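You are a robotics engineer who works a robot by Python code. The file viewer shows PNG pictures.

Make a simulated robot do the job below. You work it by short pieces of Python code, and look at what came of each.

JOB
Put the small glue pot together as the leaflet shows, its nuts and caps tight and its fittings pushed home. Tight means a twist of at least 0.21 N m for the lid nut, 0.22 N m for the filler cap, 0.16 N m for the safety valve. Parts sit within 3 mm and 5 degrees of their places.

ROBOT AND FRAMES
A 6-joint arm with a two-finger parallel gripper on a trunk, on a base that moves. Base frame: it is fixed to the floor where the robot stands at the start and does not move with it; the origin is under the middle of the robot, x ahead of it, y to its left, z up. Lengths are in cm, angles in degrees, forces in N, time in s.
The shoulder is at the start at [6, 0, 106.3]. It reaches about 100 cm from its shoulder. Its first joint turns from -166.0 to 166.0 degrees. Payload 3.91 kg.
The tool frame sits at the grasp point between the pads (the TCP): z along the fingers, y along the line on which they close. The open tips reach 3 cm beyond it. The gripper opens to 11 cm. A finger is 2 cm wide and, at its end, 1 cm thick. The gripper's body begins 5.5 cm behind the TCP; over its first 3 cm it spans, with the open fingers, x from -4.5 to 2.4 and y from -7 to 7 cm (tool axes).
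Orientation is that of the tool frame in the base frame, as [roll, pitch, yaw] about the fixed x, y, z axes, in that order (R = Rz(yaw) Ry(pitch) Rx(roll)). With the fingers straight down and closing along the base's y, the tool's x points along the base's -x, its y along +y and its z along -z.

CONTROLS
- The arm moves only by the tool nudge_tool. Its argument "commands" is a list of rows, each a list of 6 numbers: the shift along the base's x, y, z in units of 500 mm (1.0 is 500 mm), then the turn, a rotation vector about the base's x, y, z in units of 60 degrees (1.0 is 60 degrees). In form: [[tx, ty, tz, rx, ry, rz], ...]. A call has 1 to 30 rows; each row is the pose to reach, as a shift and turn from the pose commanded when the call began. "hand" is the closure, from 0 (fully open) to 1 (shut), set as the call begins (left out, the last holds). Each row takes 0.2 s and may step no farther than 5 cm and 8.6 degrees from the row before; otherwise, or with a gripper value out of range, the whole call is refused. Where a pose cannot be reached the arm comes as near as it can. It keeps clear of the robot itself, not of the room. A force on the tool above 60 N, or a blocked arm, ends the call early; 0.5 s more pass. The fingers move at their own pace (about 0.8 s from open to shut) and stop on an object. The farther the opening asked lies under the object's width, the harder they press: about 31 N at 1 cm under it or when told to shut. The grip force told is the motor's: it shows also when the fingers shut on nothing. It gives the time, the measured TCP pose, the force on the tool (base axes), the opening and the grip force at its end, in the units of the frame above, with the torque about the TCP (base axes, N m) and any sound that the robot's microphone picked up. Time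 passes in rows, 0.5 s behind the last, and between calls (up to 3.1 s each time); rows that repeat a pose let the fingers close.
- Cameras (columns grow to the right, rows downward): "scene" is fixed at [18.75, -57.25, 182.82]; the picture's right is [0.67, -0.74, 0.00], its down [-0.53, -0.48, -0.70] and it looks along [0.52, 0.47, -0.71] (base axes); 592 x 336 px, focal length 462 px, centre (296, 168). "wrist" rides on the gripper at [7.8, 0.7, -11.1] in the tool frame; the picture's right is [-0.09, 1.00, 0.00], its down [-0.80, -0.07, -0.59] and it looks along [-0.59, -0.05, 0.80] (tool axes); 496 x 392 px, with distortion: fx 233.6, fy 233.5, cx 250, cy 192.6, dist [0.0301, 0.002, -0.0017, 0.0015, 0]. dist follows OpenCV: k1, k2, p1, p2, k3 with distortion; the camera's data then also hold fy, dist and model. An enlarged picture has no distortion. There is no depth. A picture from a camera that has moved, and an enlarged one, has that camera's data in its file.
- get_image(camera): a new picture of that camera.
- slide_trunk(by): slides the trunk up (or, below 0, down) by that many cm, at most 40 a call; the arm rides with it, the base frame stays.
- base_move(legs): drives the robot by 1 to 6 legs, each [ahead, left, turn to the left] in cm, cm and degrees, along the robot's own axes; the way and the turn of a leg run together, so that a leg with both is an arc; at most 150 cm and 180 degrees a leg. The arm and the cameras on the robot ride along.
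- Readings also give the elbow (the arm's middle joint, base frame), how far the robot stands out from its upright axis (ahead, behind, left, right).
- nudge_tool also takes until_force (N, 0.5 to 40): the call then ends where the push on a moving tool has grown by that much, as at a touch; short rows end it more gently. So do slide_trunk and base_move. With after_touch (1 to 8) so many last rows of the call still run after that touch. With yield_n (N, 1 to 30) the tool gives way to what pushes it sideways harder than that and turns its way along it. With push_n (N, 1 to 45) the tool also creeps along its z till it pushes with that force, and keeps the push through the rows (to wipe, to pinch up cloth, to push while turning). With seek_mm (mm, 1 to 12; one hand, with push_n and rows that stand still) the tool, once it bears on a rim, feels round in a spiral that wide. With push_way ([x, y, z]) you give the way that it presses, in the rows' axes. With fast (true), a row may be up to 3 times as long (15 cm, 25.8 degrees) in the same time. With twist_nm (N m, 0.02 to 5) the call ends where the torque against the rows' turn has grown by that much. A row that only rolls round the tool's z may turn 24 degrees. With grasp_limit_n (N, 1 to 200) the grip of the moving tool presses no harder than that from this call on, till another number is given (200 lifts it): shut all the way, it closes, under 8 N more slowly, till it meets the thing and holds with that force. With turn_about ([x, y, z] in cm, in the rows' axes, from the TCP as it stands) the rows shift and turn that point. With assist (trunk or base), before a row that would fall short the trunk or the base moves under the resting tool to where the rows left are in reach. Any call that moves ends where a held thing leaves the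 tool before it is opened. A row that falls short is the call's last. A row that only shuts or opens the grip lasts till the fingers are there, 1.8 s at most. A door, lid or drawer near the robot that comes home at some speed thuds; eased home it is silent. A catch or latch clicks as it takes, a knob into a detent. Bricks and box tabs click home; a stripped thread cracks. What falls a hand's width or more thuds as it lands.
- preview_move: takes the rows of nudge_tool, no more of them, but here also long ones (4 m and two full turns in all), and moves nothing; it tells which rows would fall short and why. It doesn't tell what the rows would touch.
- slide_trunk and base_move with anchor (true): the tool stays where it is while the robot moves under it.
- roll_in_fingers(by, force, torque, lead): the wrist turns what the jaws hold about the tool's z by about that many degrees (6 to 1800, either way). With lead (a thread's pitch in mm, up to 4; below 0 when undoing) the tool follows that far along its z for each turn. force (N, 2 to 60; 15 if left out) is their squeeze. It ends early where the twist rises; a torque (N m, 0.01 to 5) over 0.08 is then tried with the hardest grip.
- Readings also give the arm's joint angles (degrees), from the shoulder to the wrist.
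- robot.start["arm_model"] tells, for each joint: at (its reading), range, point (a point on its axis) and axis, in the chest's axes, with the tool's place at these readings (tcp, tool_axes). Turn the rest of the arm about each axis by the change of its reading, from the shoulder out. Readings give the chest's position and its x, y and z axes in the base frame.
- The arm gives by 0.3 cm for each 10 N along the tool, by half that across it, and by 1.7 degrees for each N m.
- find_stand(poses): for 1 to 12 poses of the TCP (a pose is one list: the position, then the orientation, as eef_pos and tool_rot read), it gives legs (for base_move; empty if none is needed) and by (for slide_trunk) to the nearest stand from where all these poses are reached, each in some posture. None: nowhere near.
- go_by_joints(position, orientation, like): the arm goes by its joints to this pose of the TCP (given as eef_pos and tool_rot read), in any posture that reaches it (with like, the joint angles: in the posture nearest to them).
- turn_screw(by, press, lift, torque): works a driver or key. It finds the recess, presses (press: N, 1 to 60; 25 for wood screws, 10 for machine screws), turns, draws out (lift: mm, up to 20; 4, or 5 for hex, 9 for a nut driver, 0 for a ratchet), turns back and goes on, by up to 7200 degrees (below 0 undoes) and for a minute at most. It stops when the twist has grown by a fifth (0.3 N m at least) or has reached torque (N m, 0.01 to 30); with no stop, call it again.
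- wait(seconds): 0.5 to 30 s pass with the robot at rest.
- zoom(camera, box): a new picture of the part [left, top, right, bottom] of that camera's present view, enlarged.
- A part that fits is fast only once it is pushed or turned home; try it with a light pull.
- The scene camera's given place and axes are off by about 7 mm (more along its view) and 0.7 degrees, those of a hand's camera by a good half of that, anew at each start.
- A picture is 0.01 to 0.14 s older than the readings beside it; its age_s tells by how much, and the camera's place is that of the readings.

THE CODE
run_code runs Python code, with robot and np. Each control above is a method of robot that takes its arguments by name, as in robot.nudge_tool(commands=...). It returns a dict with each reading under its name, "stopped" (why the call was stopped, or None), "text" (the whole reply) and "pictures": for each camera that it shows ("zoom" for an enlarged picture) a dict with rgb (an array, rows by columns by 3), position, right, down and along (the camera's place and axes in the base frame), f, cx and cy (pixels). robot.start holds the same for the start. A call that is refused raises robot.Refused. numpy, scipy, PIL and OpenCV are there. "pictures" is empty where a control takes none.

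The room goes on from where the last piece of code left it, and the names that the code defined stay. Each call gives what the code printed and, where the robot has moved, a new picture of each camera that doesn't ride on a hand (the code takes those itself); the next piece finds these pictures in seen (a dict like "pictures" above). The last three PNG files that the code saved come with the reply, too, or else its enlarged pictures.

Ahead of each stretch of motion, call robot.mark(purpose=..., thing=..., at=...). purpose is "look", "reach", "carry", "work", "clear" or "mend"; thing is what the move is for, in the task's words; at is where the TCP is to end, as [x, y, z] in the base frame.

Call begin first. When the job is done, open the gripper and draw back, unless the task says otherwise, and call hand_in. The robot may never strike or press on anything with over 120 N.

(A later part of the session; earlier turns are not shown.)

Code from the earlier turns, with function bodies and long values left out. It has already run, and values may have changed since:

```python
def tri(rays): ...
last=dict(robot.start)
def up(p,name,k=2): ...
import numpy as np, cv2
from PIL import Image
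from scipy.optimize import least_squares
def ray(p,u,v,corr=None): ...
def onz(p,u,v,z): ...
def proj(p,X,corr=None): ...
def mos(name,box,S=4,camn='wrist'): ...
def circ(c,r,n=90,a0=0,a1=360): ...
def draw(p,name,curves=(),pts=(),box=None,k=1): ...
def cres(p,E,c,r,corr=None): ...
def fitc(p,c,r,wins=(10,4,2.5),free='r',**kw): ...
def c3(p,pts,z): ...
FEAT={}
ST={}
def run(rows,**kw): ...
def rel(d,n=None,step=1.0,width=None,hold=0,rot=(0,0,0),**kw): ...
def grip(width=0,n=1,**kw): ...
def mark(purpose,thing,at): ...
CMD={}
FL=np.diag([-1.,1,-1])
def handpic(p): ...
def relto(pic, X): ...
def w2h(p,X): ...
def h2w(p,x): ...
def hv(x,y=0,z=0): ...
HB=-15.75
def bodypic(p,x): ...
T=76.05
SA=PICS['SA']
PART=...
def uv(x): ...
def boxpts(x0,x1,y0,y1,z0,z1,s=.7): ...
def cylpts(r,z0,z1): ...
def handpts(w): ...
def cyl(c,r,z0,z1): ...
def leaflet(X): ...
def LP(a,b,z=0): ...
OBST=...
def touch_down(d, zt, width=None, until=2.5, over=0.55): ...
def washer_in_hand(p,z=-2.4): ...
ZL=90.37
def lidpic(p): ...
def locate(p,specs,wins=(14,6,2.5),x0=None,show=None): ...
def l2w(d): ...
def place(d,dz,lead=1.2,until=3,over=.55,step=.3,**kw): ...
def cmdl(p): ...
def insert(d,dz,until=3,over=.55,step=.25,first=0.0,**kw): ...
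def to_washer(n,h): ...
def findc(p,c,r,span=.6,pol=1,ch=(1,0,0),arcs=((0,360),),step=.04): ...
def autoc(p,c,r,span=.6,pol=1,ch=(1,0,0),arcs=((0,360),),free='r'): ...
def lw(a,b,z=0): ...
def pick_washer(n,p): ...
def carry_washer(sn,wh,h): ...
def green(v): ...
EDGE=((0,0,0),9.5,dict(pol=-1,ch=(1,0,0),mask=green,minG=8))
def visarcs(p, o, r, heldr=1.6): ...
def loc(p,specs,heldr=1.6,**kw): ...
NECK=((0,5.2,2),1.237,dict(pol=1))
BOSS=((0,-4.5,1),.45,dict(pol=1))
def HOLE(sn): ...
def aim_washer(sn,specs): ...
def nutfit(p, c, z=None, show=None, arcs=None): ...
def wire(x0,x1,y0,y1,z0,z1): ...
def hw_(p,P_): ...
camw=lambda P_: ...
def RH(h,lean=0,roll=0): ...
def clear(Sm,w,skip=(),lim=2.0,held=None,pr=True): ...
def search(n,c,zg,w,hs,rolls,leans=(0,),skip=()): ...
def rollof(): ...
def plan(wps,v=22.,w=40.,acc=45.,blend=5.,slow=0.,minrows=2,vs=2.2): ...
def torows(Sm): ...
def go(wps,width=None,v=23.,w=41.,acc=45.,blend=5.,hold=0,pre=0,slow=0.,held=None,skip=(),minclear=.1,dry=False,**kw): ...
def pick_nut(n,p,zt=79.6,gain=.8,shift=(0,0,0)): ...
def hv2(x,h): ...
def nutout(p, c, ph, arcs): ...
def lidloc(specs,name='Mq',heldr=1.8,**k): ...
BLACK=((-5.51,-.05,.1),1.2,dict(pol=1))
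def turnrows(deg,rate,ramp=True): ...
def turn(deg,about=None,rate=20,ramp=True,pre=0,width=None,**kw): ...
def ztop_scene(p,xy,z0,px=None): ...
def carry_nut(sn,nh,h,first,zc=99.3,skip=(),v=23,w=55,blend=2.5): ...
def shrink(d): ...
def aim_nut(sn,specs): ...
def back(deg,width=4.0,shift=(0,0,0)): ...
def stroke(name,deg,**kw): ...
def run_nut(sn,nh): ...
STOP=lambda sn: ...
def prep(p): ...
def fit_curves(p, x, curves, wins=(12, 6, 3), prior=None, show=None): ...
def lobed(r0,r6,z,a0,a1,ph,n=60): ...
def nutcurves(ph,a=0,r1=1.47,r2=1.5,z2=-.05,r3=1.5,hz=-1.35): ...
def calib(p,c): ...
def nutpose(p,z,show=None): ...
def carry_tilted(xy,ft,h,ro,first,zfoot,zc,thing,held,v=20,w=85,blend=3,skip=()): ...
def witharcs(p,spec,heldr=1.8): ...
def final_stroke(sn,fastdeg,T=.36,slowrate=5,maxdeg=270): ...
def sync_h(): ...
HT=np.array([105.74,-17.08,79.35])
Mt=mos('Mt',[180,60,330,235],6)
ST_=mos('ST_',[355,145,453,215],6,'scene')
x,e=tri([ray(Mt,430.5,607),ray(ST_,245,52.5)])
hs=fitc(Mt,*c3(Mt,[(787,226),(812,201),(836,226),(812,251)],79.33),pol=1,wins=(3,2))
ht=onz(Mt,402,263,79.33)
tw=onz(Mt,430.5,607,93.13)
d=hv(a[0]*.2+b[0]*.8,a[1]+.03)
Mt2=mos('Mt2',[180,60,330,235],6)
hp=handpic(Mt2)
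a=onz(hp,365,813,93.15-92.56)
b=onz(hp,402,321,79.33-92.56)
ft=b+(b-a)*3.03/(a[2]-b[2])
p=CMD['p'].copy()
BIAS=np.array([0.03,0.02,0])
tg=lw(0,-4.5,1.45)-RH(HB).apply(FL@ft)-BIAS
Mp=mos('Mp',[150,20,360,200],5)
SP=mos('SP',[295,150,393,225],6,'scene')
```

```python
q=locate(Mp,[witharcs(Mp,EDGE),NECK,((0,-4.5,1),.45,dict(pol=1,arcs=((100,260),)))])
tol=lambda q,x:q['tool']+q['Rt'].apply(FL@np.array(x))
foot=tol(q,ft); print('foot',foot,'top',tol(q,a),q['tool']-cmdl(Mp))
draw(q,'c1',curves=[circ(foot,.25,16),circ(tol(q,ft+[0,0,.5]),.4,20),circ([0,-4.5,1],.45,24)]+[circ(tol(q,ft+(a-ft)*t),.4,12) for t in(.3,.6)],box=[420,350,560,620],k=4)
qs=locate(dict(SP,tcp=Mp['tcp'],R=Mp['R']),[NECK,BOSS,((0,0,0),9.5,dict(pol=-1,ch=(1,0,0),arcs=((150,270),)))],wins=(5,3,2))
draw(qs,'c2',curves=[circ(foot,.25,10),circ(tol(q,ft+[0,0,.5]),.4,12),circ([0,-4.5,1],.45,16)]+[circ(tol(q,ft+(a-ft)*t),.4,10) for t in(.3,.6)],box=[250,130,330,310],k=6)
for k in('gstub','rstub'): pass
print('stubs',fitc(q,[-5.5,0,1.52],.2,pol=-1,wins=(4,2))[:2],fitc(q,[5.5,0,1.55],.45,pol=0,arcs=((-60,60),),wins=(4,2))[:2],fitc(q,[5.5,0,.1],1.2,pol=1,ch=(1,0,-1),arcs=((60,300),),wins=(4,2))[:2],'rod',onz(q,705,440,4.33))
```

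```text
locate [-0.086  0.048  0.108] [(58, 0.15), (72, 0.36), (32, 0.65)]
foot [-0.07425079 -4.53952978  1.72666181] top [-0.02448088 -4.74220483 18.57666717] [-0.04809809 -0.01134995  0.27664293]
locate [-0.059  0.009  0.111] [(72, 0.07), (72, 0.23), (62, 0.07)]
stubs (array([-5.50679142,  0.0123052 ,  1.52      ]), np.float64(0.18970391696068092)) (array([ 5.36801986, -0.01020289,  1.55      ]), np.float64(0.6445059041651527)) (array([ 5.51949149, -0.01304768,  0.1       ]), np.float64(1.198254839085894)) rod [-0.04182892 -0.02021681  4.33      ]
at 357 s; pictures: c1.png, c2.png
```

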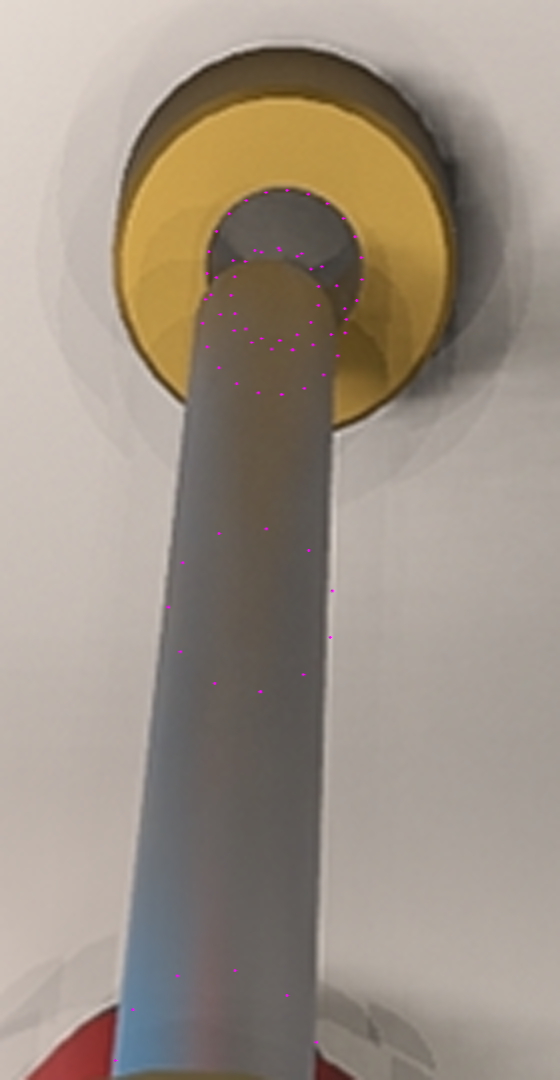

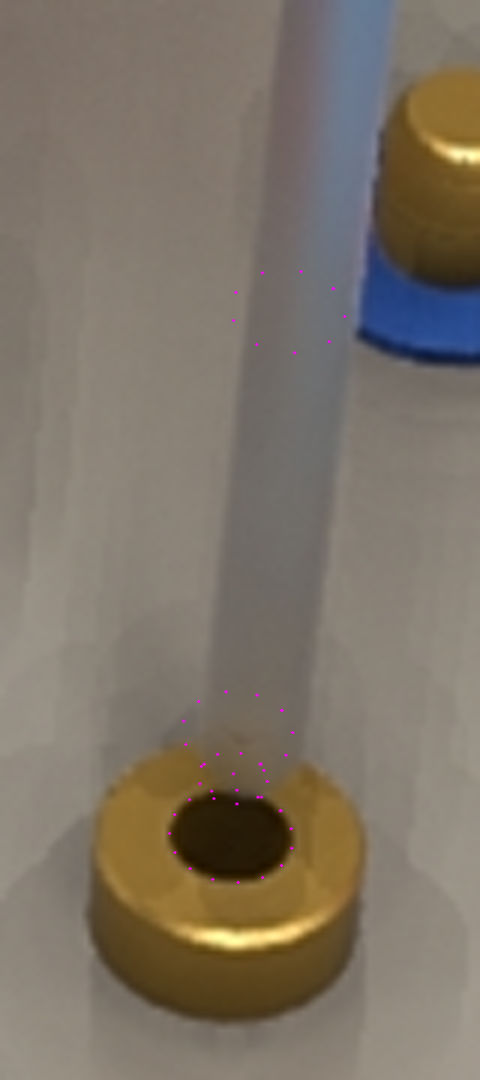

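```python
zs=[.08,.25,.45,.65,.85,1.1,1.5,2]+list(np.linspace(2,13.2,12)[1:])+list(np.arange(13.45,14.5,.2))
rows=[[float(x) for x in np.r_[l2w(np.array([-.015,.055])+np.array([.04,.11])*max(0,z-.8)/13)[:2]/50,-z/50,0,0,0]] for z in zs]
z0=CMD['p'][2]; run(rows,until_force=7); print('down',z0-CMD['p'][2])
Mq=mos('Mq',[110,70,400,235],4); SP=mos('SP',[295,150,393,225],6,'scene')
```

```text
t 363.7 cmd [ 85.43 -14.1   95.01] cam [ 85.34 -14.12  95.03] read [85.3, -14.22, 94.99] h,lean,roll [-15.82   0.04  -0.08] | F [-0.8, 0.4, -0.8] M [-0.06, -0.01, 0.0] w 2.26 g 31.1 j7 4.7
   > heard: snap
   > stopped in row 21: the force on the tool changed by as much as was asked; the commanded pose now lies on the row's line, as far along as the tool got
down 13.069463869463874
at 364 s; pictures: scene, Mq.png, SP.png
```

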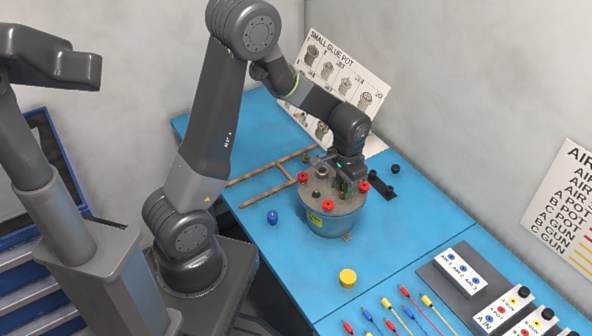

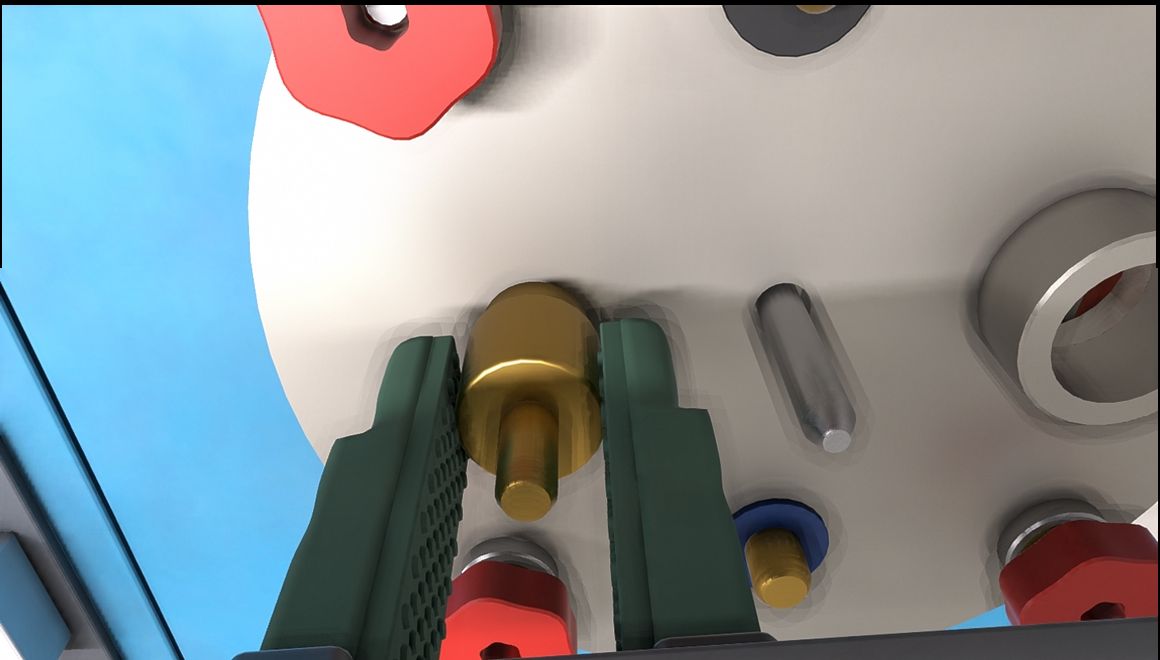

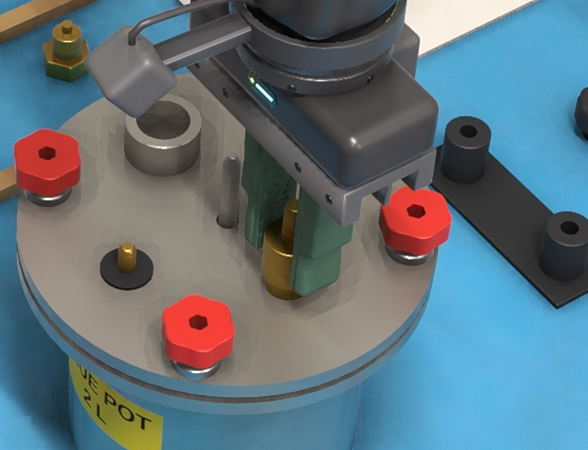

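```python
hp=handpic(Mt2); o,d=ray(hp,380,502); t=(-.12-1.17-o[0])/d[0]; print('collar bottom in hand',o+d*t)
q=locate(Mq,[witharcs(Mq,EDGE),witharcs(Mq,NECK)]); print(q['tool'])
def press_pull(thing,push=16,pull=5,specs=None):
    mark('work',thing,CMD['p']-[0,0,.3]); z0=ST['p'][2]
    rel([0,0,-1.2],step=.15,until_force=push); z1=ST['p'][2]
    rel([0,0,.6],step=.1,until_force=pull); print('sank',round(z0-z1,2),'rose',round(ST['p'][2]-z1,2))
press_pull('dip tube')
Mq=mos('Mq',[110,70,400,235],4); q=locate(Mq,[witharcs(Mq,EDGE),witharcs(Mq,NECK)]); print(q['tool'])
SP=mos('SP',[295,165,393,220],6,'scene'); up(SP,'c1.png')
```

```text
collar bottom in hand [-1.29        0.12713957 -3.5416887 ]
locate [-0.033  0.089  0.035] [(19, 0.15), (36, 0.16)]
[ 0.03579145 -4.47948235  4.69096737]
t 365.4 cmd [ 85.43 -14.1   94.71] cam [ 85.33 -14.11  95.02] read [85.3, -14.22, 94.99] h,lean,roll [-15.84   0.07  -0.02] | F [1.3, 2.3, -0.8] M [-0.01, -0.02, -0.02] w 2.26 g 31.1 j7 4.6
   > stopped in row 6: the force on the tool changed by as much as was asked; the commanded pose now lies on the row's line, as far along as the tool got
t 366.8 cmd [ 85.43 -14.1   95.01] cam [ 85.33 -14.12  95.02] read [85.3, -14.22, 94.99] h,lean,roll [-15.84   0.07  -0.02] | F [2.2, 1.9, -1.0] M [-0.01, 0.03, -0.01] w 2.26 g 31.1 j7 4.6
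   > stopped in row 4: the force on the tool changed by as much as was asked; the commanded pose now lies on the row's line, as far along as the tool got
sank 0.01 rose -0.0
locate [-0.036  0.088  0.044] [(19, 0.1), (36, 0.12)]
[ 0.03155708 -4.48444966  4.69280628]
at 367 s; pictures: scene, Mq.png, SP.png, c1.png
```

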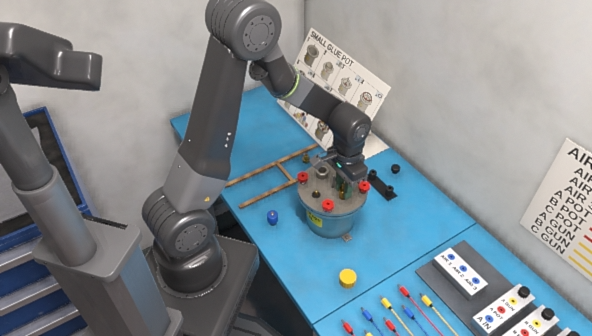

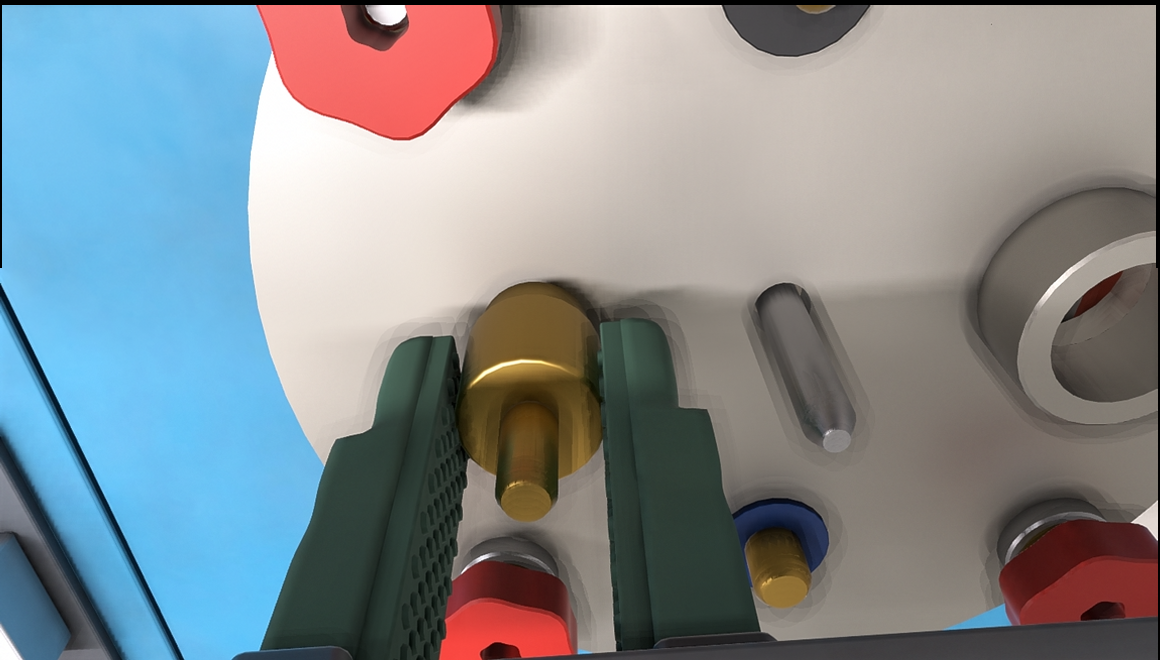

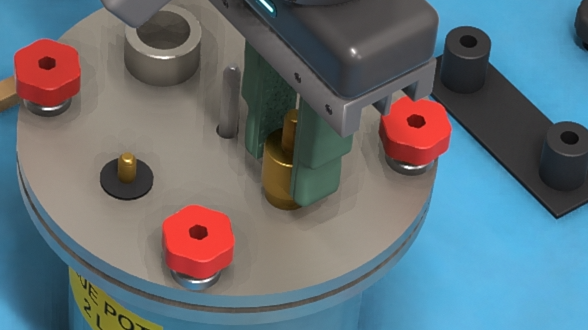

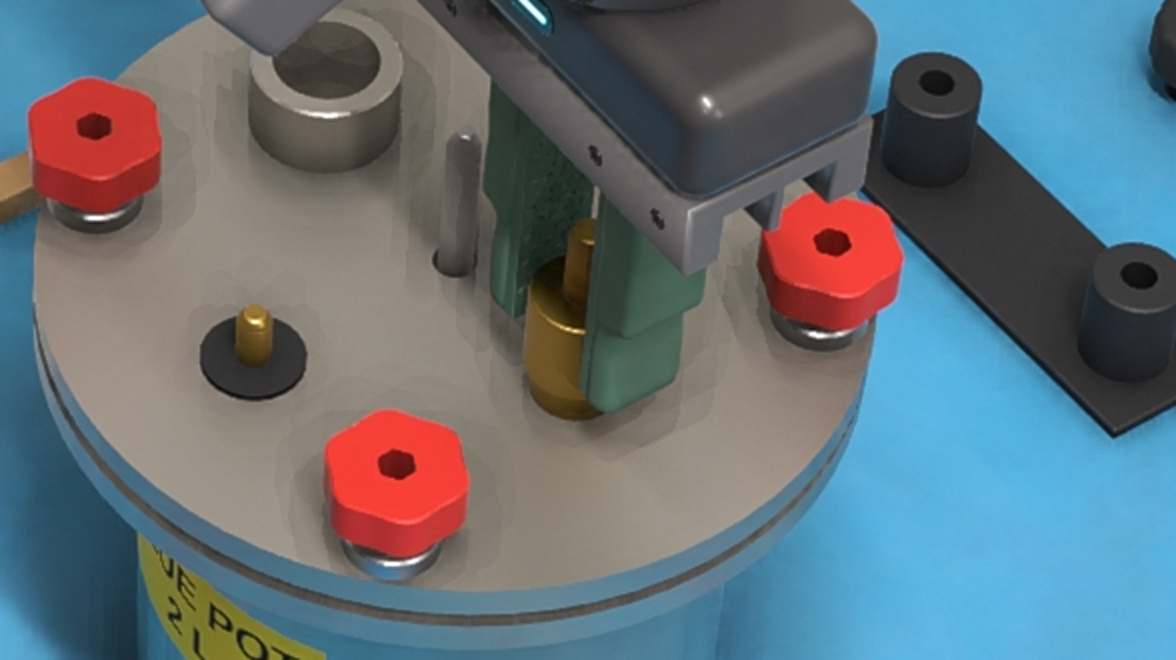

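```python
f1,f2=cyl(lw(0,-4.5),1.18,90,ZL+3.65),cyl(lw(0,-4.5),.45,90,ZL+5.35); OBST['tube']=lambda X,f1=f1,f2=f2:np.minimum(f1(X),f2(X))
s=PART['strainer']; p=CMD['p'].copy(); BIAS=np.array([0.04,0.08,0]); h=HB+5
mark('reach','strainer',[s[0],s[1],82])
go([(p[0],p[1],102,HB),(s[0]-2,s[1]-12,99,None),(s[0],s[1],91,h),(s[0],s[1],85.3,h)],width=3.4,pre=1,blend=[3,8,3],slow=.8,skip=('strainer',))
Ms=mos('Ms',[185,85,310,205],6)
SS=mos('SS',[180,85,278,160],6,'scene')
```

```text
clear {('fing', 'rod'): (0.67, [85.4, -14.1, 95.3]), ('fing', 'boss'): (1.15, [85.4, -14.1, 95.3]), ('fing', 'tube'): (0.5, [85.4, -14.1, 96.9])}
t 372.6 cmd [96.54 49.26 85.3 ] cam [96.49 49.36 85.3 ] read [96.32, 49.19, 85.15] h,lean,roll [-11.    -0.2    0.16] | F [0.8, 0.3, 0.4] M [-0.01, 0.0, -0.02] w 3.39 g 0.1 j7 59.9
at 373 s; pictures: scene, Ms.png, SS.png
```

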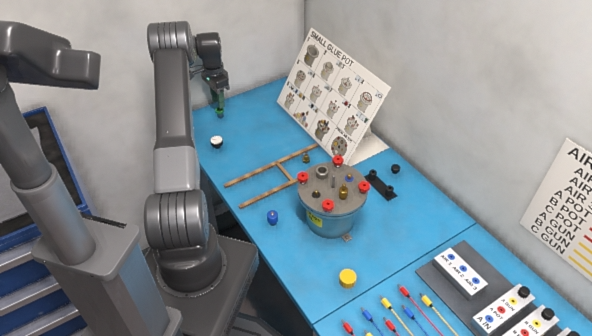

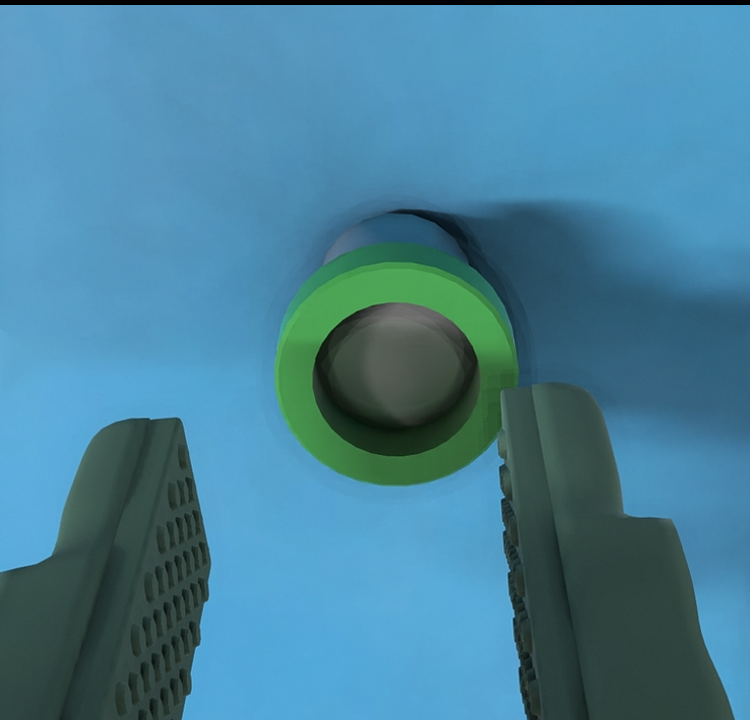

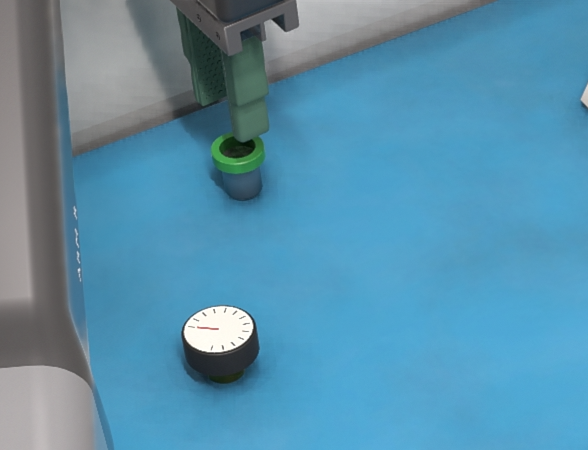

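```python
def circle2(name,obs,z):
    # one level circle from several pictures; returns centre and radius
    Es=[]
    for p,pts,kw in obs:
        c,r_,E,e=fitc(p,*c3(p,pts,z),wins=(3,2),**kw); Es.append((p,E))
    s=least_squares(lambda x:np.concatenate([cres(p,E,x[:3],x[3])/np.sqrt(len(E)) for p,E in Es]),np.r_[c,r_]); print(name,s.x.round(3),round(float(np.sqrt(2*s.cost/len(Es))),2)); return s.x[:3],s.x[3]
sc,sr=circle2('strainer bore',[(Ms,[(313,376),(396,302),(480,378),(396,456)],dict(pol=1,ch=(0,1,-1))),(SA,[(311,116),(328,106),(346,116),(328,127)],dict(pol=1,ch=(0,1,-1)))],79.5)
so=fitc(Ms,sc,1.55,pol=-1,ch=(0,1,-1),arcs=((-90,40),),wins=(8,3)); print('outer',so[:2])
print('flange bottom',fitc(Ms,sc-[0,0,.8],so[1]+.02,pol=-1,ch=(0,1,-1),arcs=((140,200),),wins=(8,3),free='z')[:2])
o,d=ray(Ms,400,242); a=np.radians(CMD['h']); f=np.array([np.cos(a),np.sin(a),0]); t=((sc-o)@f-so[1])/(d@f); print('flange bottom z',(o+d*t)[2])
print('body r',((sc-onz(Ms,402,213,T))@f), w2h(Ms,sc))
```

```text
strainer bore [96.831 49.815 79.387  1.098] 0.32
outer (array([96.79754026, 49.82333318, 79.38685973]), np.float64(1.5954514436722707))
flange bottom (array([96.97431603, 49.77142668, 78.27814694]), np.float64(1.6154514436722707))
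flange bottom z 78.66965131764522
body r 1.0546083443764138 [ 0.26719415  0.49381687 -5.91483335]
at 373 s; pictures: none, as the robot has not moved
```

```python
tg=relto(Ms,[sc[0],sc[1],78.75+3])
mark('reach','strainer',tg)
go([(tg[0],tg[1],83.6,h),(*tg,h)],width=4.4,v=5,blend=1,skip=('strainer',))
grip(0); Mh=mos('Mh',[205,135,288,215],6); hp=prep(handpic(Mh))
z=79.39-Mh['tcp'][2]; c_,r_,E=autoc(hp,[0,0,z],1.098,span=.4,ch=(0,1,-1)); top=fitc(hp,c_,1.098,pol=1,ch=(0,1,-1),wins=(3,2),free='z')[0]; print(z,top)
top=(top+c_)/2; ft=top-[0,0,3.34]
OBST.pop('strainer'); p=CMD['p'].copy()
def carry(xy,ft,h,zfoot,zc,thing,held,first,zend,v=23,w=41,blend=3,skip=(),box=[110,70,400,235],ro=0):
    tg=np.r_[xy[:2],zfoot]-RH(h,0,ro).apply(FL@ft)-BIAS
    mark('carry',thing,[tg[0],tg[1],zend])
    go(first+[(tg[0],tg[1],zc,h,0,ro),(*tg,h,0,ro)],blend=blend,slow=1.5,v=v,w=w,held=held,skip=skip)
    return mos('Mp',box,4)
if 2.9<last['gripper_width']<3.3:
    Mp=carry(lw(0,5.2),ft,HB,ZL+2.45,101,'strainer',np.r_[circ(ft,1.1,12)],[(p[0],p[1],89,h),(p[0]-3,p[1]-15,101,None)],95.4,blend=[4,8,2.5])
    q=locate(Mp,[witharcs(Mp,EDGE),witharcs(Mp,BOSS),witharcs(Mp,BLACK)][::2],show='c1')
```

```text
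clear {}
t 374.1 cmd [96.88 49.71 81.75] cam [96.74 49.67 81.6 ] read [96.72, 49.54, 81.67] h,lean,roll [-10.97  -0.15   0.04] | F [0.0, -1.0, -0.3] M [0.05, -0.03, -0.01] w 4.38 g 0.1 j7 60.0
t 375.1 cmd [96.88 49.71 81.75] cam [96.75 49.66 81.74] read [96.72, 49.55, 81.67] h,lean,roll [-11.03   0.2    0.24] | F [0.5, -0.4, 0.7] M [0.0, 0.0, -0.01] w 3.06 g 30.9 j7 60.1
   > mean force: [-0.07, -0.03, -0.1]
circle [-0.019 -0.024 -2.354] 1.105 92 0.22
-2.3538522594065086 [-0.06623225 -0.01677134 -2.27509502]
clear {('held', 'neck'): (0.42, [87.9, -4.8, 98.5])}
t 380.2 cmd [87.93 -4.77 98.47] cam [87.69 -4.84 98.41] read [87.62, -4.81, 98.48] h,lean,roll [-15.6   -0.09   0.14] | F [-0.3, 0.0, 0.1] M [0.01, -0.01, 0.01] w 3.06 g 31.3 j7 17.0
locate [0.099 0.043 0.156] [(26, 0.21), (29, 0.21)]
at 380 s; pictures: scene, Mh.png, Mp.png, c1.png
```

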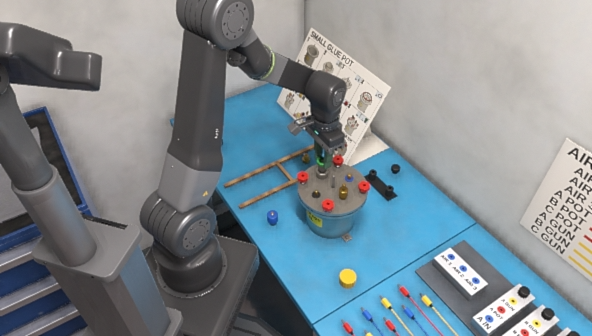

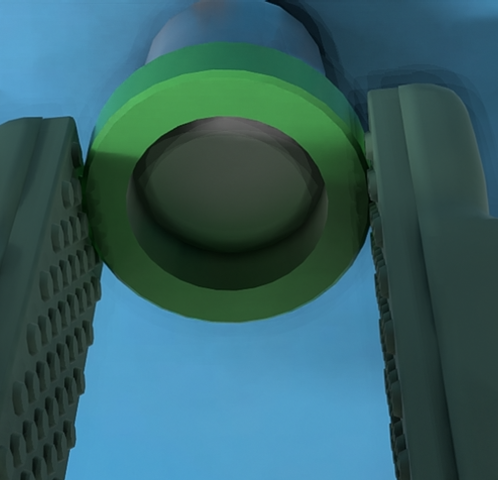

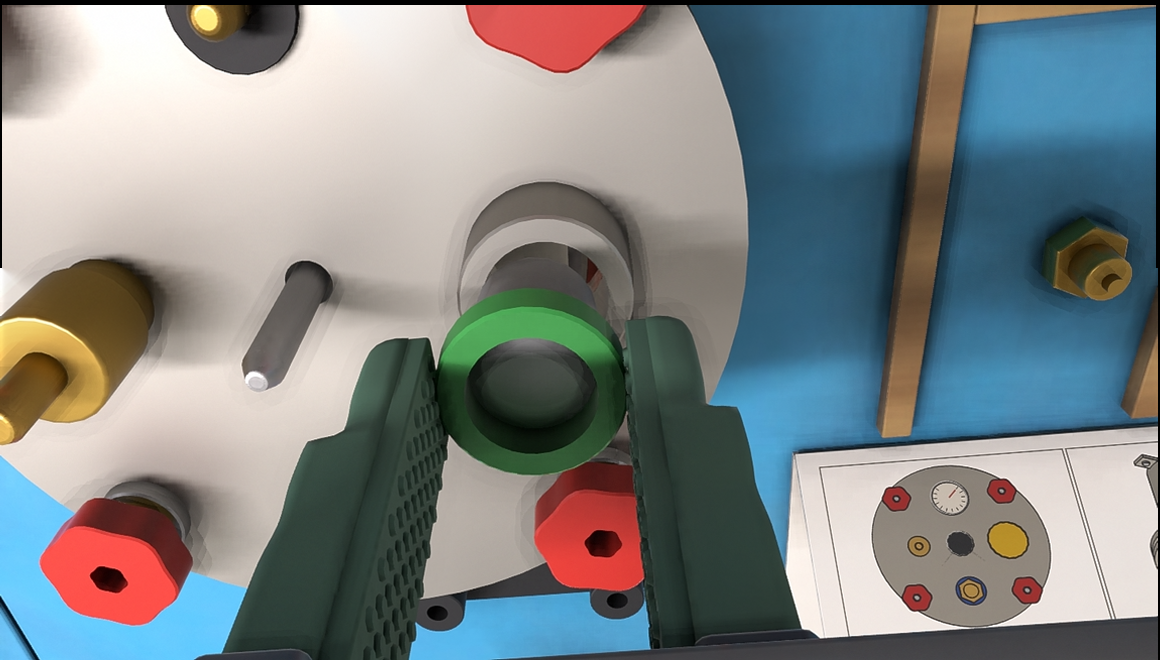

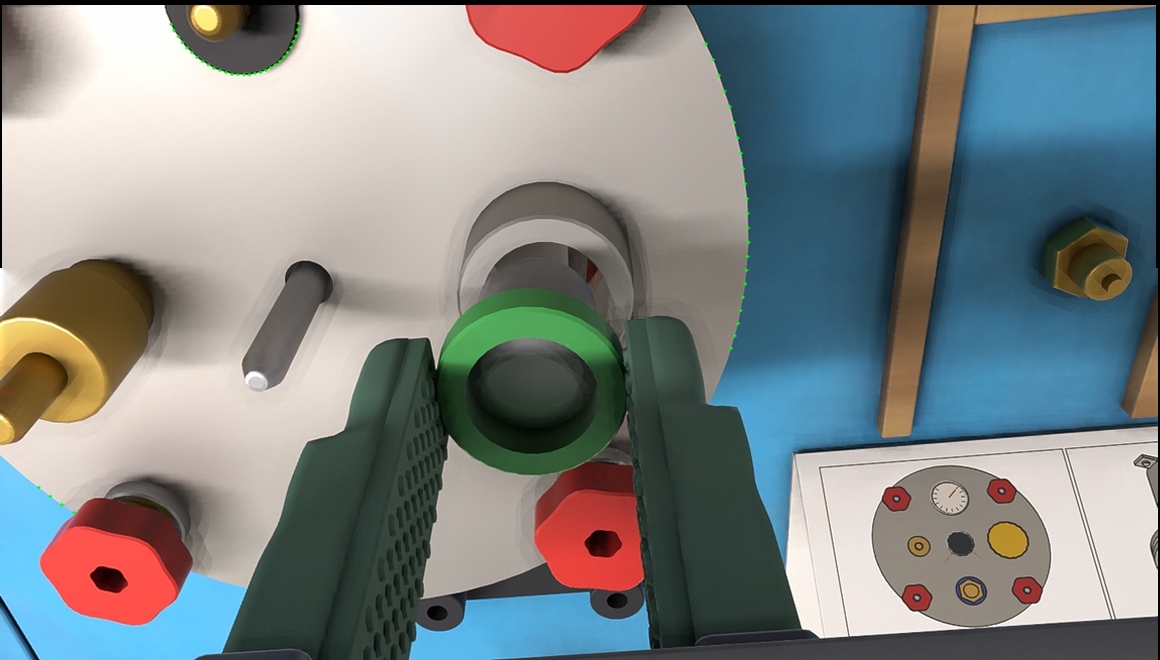

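```python
q=locate(Mp,[witharcs(Mp,EDGE),((0,5.2,2),1.237,dict(pol=1,arcs=((135,225),))),((0,0,0),.51,dict(pol=1,arcs=((90,250),)))])
foot=tol(q,ft); print(foot,'rod top',onz(q,256.5,381.5,4.33)); d=np.array([0,5.2])-foot[:2]
print('valve',onz(Mp,1114,283,79.2))
if np.linalg.norm(d)<.4:
    insert(l2w(shrink(d)),foot[2]+2.62-2.0,first=.1,until=6,step=.35,over=.5)
Mq=mos('Mq',[110,70,400,235],4); q=locate(Mq,[witharcs(Mq,EDGE),((0,0,0),.51,dict(pol=1,arcs=((90,250),)))]); print('top',tol(q,top))
```

```text
locate [0.131 0.054 0.104] [(26, 0.14), (18, 0.14), (32, 0.09)]
[-0.10916527  5.04352091  2.48571497] rod top [-0.01922008  0.00593724  4.33      ]
valve [99.83679921 11.39262635 79.2       ]
t 383.6 cmd [88.03 -4.68 95.35] cam [87.92 -4.71 95.36] read [87.88, -4.86, 95.33] h,lean,roll [-15.61  -0.04   0.19] | F [0.9, -0.5, 1.8] M [-0.03, 0.01, 0.0] w 3.06 g 31.0 j7 17.3
   > stopped in row 14: the force on the tool changed by as much as was asked; the commanded pose now lies on the row's line, as far along as the tool got
went down 3.12 of 3.11
locate [0.031 0.083 0.091] [(19, 0.2), (32, 0.05)]
top [-0.01488965  5.25858032  2.7689864 ]
at 384 s; pictures: scene, Mq.png
```

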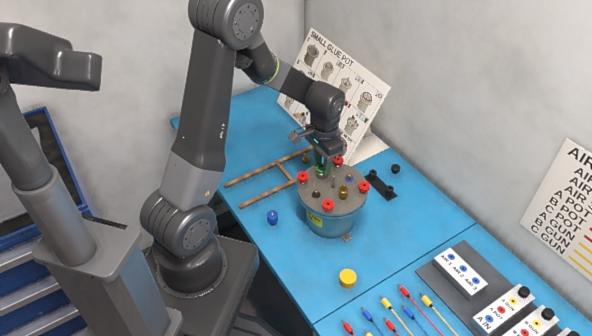

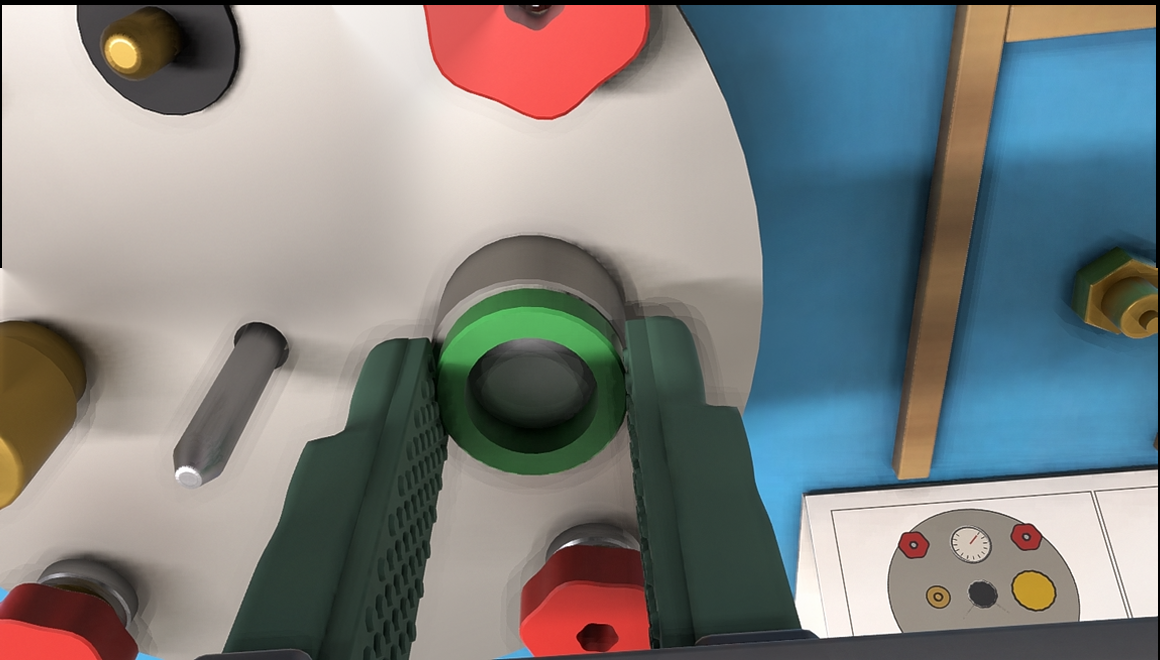

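```python
mark('work','strainer',CMD['p']-[0,0,.3])
rel([0,0,-.9],step=.15,until_force=14)
Mq=mos('Mq',[110,70,400,235],4); q=locate(Mq,[witharcs(Mq,EDGE),((0,0,0),.51,dict(pol=1,arcs=((90,250),)))]); print('top',tol(q,top),fitc(q,[0,5.2,2.75],1.098,pol=1,ch=(0,1,-1),wins=(6,2),free='z')[0])
# the gauge's dial on the bench and in the leaflet
pg=PART['gauge']
for z in(79.2,79.6,80): print(z,uv(onz(SS,198,327,z))-uv(onz(SS,218,329,z)))
Image.fromarray(np.concatenate([cv2.resize(x,(600,600),interpolation=cv2.INTER_CUBIC) for x in (Mq['rgb'][515:575,940:1000][::-1,::-1],SS['rgb'][295:385,175:265])],1)).save('c1.png')
```

```text
t 385.2 cmd [88.03 -4.68 95.2 ] cam [87.88 -4.84 95.34] read [87.7, -4.69, 95.28] h,lean,roll [-15.61  -0.16   0.24] | F [1.5, 0.1, 2.5] M [0.0, -0.01, 0.01] w 3.06 g 30.9 j7 17.2
   > stopped in row 5: the force on the tool changed by as much as was asked; the commanded pose now lies on the row's line, as far along as the tool got
locate [0.074 0.144 0.101] [(19, 0.18), (32, 0.04)]
top [0.02061528 5.18128514 2.75230979] [0.03030675 5.18181485 2.74920667]
79.2 [-0.87  0.76]
79.6 [-0.86  0.76]
80 [-0.86  0.76]
at 385 s; pictures: scene, Mq.png, c1.png
```

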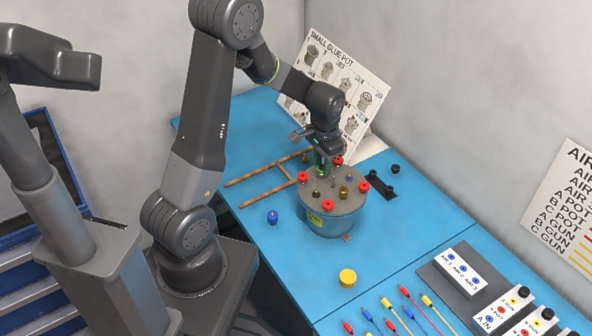

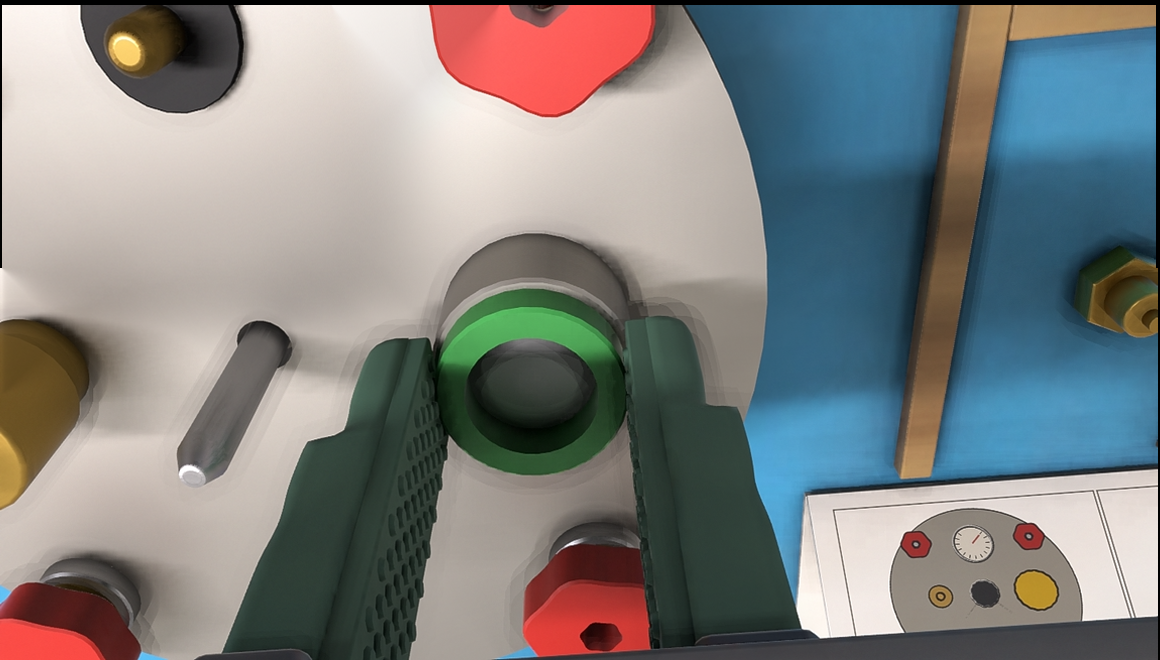

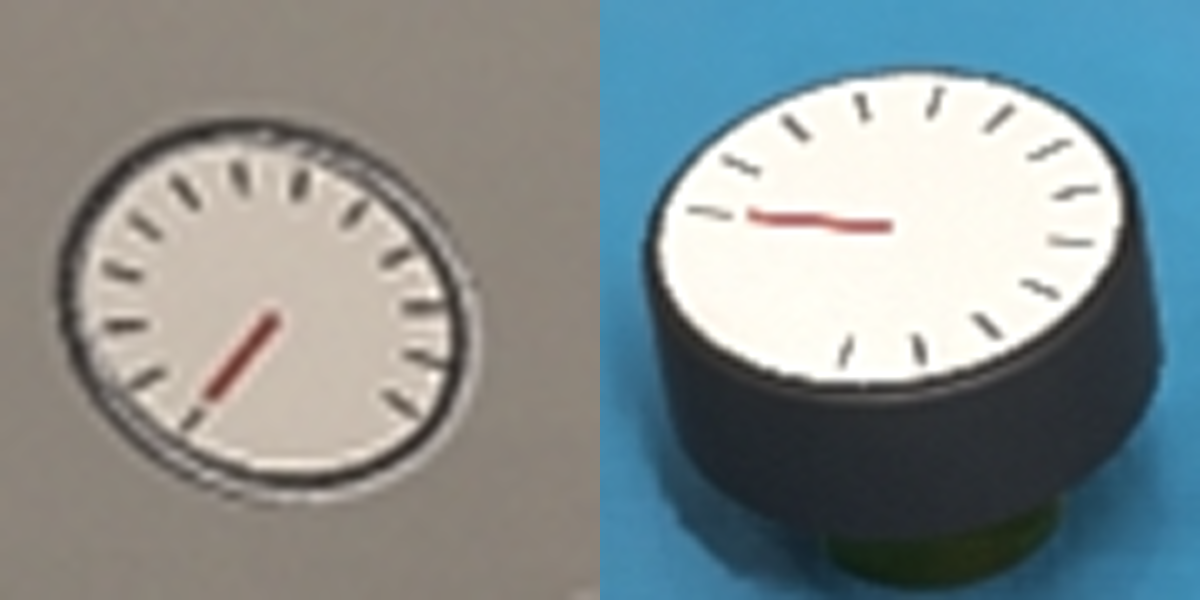

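```python
import inspect
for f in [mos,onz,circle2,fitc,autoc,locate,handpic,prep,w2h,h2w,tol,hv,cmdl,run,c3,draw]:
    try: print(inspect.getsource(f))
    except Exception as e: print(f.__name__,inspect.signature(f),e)
for n,X in dict(g=(85.2,38.2,79),r=(74.4,2.0,79),c=(73.1,-26,78.5),k=(114.8,-13.2,78),v=(100,11.35,78)).items():
    print(n,np.round(proj(SA,np.array(X)),1), np.round(proj(seen['scene'],np.array(X)),1) if 'scene' in seen else None)
print(SA['rgb'].shape)
p=robot.get_image(camera='scene')['pictures']['scene']
from PIL import Image
Image.fromarray(p['rgb']).resize((1184,672),Image.LANCZOS).save('sc.png')
```

```text
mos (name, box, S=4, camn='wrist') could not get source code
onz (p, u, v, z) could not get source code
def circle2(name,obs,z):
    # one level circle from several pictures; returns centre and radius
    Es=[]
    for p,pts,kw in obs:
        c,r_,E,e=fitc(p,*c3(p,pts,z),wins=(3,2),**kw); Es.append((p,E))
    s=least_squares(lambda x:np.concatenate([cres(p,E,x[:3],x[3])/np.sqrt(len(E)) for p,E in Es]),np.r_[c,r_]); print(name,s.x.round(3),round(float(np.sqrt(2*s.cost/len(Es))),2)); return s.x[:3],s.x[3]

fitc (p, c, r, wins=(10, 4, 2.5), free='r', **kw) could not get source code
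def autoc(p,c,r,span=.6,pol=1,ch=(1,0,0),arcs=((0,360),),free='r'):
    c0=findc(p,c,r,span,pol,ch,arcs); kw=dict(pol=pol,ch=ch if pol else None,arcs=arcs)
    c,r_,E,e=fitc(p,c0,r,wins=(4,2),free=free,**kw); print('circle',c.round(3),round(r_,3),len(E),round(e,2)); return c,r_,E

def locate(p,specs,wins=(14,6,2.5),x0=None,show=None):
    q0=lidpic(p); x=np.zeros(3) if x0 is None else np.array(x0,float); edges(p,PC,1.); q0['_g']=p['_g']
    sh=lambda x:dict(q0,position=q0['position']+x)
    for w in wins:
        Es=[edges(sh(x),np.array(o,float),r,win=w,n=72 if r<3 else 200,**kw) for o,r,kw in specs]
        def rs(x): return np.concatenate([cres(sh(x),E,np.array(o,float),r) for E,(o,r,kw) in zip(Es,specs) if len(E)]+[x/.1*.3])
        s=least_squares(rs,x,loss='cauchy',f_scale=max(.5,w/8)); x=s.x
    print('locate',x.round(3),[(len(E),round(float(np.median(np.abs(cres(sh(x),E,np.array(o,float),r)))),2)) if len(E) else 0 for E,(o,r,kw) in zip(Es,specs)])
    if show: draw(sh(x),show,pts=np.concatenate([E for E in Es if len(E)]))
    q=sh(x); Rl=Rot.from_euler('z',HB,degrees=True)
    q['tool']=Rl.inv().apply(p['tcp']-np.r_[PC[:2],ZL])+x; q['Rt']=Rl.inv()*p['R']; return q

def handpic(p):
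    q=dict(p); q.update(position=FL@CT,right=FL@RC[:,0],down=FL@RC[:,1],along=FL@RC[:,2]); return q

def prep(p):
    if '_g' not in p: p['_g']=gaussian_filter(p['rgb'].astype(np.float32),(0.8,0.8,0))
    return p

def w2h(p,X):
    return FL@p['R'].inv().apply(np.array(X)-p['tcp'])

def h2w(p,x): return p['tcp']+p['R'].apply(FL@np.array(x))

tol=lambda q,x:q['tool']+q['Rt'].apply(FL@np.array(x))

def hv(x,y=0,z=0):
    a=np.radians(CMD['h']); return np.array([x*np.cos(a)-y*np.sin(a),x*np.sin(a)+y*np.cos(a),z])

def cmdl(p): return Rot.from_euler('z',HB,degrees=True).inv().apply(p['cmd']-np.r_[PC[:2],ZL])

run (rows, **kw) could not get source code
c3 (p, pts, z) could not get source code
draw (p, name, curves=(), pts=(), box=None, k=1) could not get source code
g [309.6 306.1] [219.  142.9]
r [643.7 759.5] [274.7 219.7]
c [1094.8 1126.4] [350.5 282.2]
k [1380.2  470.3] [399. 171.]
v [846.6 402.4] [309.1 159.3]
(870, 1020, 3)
at 385 s; pictures: sc.png
```

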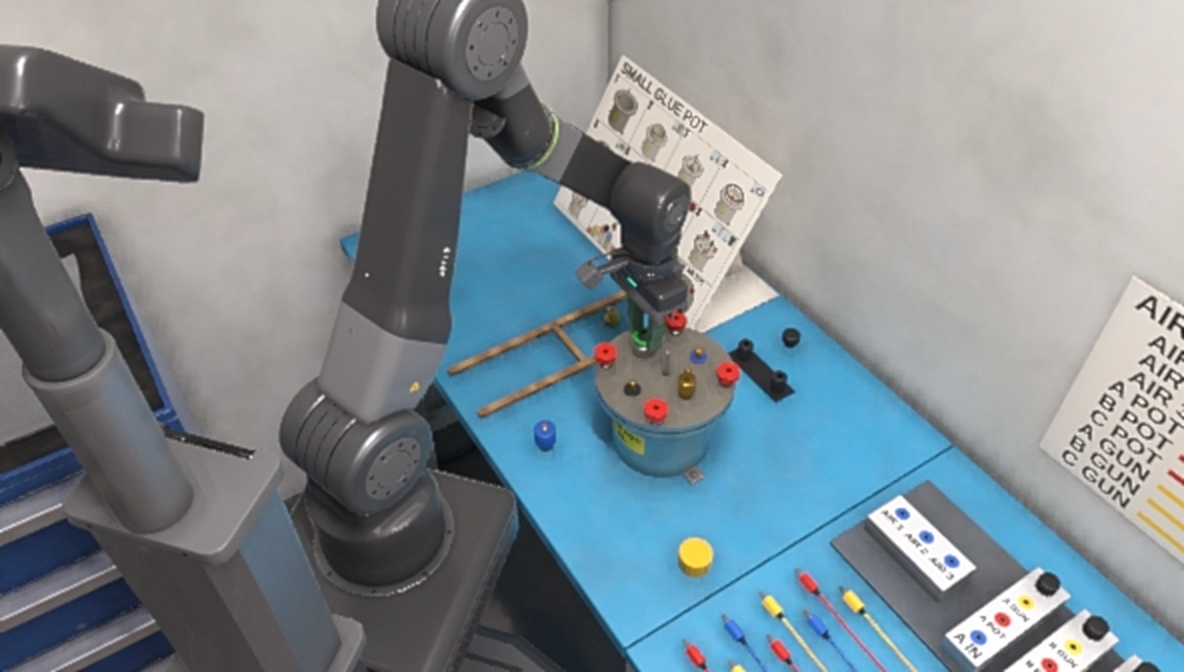

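```python
def crop(p,X,r=70,k=5):
    u,v=proj(p,np.array(X,float)); u,v=int(u),int(v)
    return Image.fromarray(p['rgb']).crop((u-r,v-r,u+r,v+r)).resize((2*r*k,2*r*k),Image.LANCZOS)
a=crop(SA,(85.2,38.2,78.5)); b=crop(SA,(74.4,2.0,78.5))
im=Image.new('RGB',(1400,700)); im.paste(a,(0,0)); im.paste(b,(700,0)); im.save('a.png')
import glob,os
print(sorted(glob.glob('*.png')))
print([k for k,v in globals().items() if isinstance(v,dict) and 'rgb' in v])
print({k:(np.round(np.min(v,0),1),np.round(np.max(v,0),1)) if hasattr(v,'shape') else v for k,v in OBST.items() if k in('gauge','reg','knob','cap','valve','leaflet','holder','holderT')})
```

```text
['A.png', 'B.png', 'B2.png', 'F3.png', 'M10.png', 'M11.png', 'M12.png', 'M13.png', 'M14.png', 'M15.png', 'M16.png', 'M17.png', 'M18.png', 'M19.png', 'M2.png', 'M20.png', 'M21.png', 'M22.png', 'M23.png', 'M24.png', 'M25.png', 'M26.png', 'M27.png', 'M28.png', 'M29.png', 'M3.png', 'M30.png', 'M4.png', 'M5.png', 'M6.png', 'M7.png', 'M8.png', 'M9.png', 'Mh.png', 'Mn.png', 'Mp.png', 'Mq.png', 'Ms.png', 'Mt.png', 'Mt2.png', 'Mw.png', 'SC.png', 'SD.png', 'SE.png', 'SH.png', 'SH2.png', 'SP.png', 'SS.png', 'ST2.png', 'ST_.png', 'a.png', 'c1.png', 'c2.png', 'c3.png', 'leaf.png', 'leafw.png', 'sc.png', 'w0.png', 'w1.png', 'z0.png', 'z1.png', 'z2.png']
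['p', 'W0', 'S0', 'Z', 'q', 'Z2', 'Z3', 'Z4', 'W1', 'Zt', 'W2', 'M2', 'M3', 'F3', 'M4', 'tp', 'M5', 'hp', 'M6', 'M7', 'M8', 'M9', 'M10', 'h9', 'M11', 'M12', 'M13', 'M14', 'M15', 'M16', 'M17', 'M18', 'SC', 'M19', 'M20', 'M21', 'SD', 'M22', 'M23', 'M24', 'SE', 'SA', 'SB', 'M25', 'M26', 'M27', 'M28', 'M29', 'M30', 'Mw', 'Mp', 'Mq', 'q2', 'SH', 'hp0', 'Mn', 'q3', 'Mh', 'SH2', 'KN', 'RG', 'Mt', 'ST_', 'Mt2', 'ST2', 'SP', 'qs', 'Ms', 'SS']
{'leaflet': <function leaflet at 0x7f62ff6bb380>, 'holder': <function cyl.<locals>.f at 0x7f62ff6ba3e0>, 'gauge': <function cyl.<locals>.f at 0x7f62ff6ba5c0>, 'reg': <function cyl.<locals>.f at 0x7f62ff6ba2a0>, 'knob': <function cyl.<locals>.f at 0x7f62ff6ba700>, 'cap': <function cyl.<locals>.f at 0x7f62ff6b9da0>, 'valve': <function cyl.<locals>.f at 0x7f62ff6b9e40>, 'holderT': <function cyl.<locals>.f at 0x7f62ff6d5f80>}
at 385 s; pictures: a.png
```

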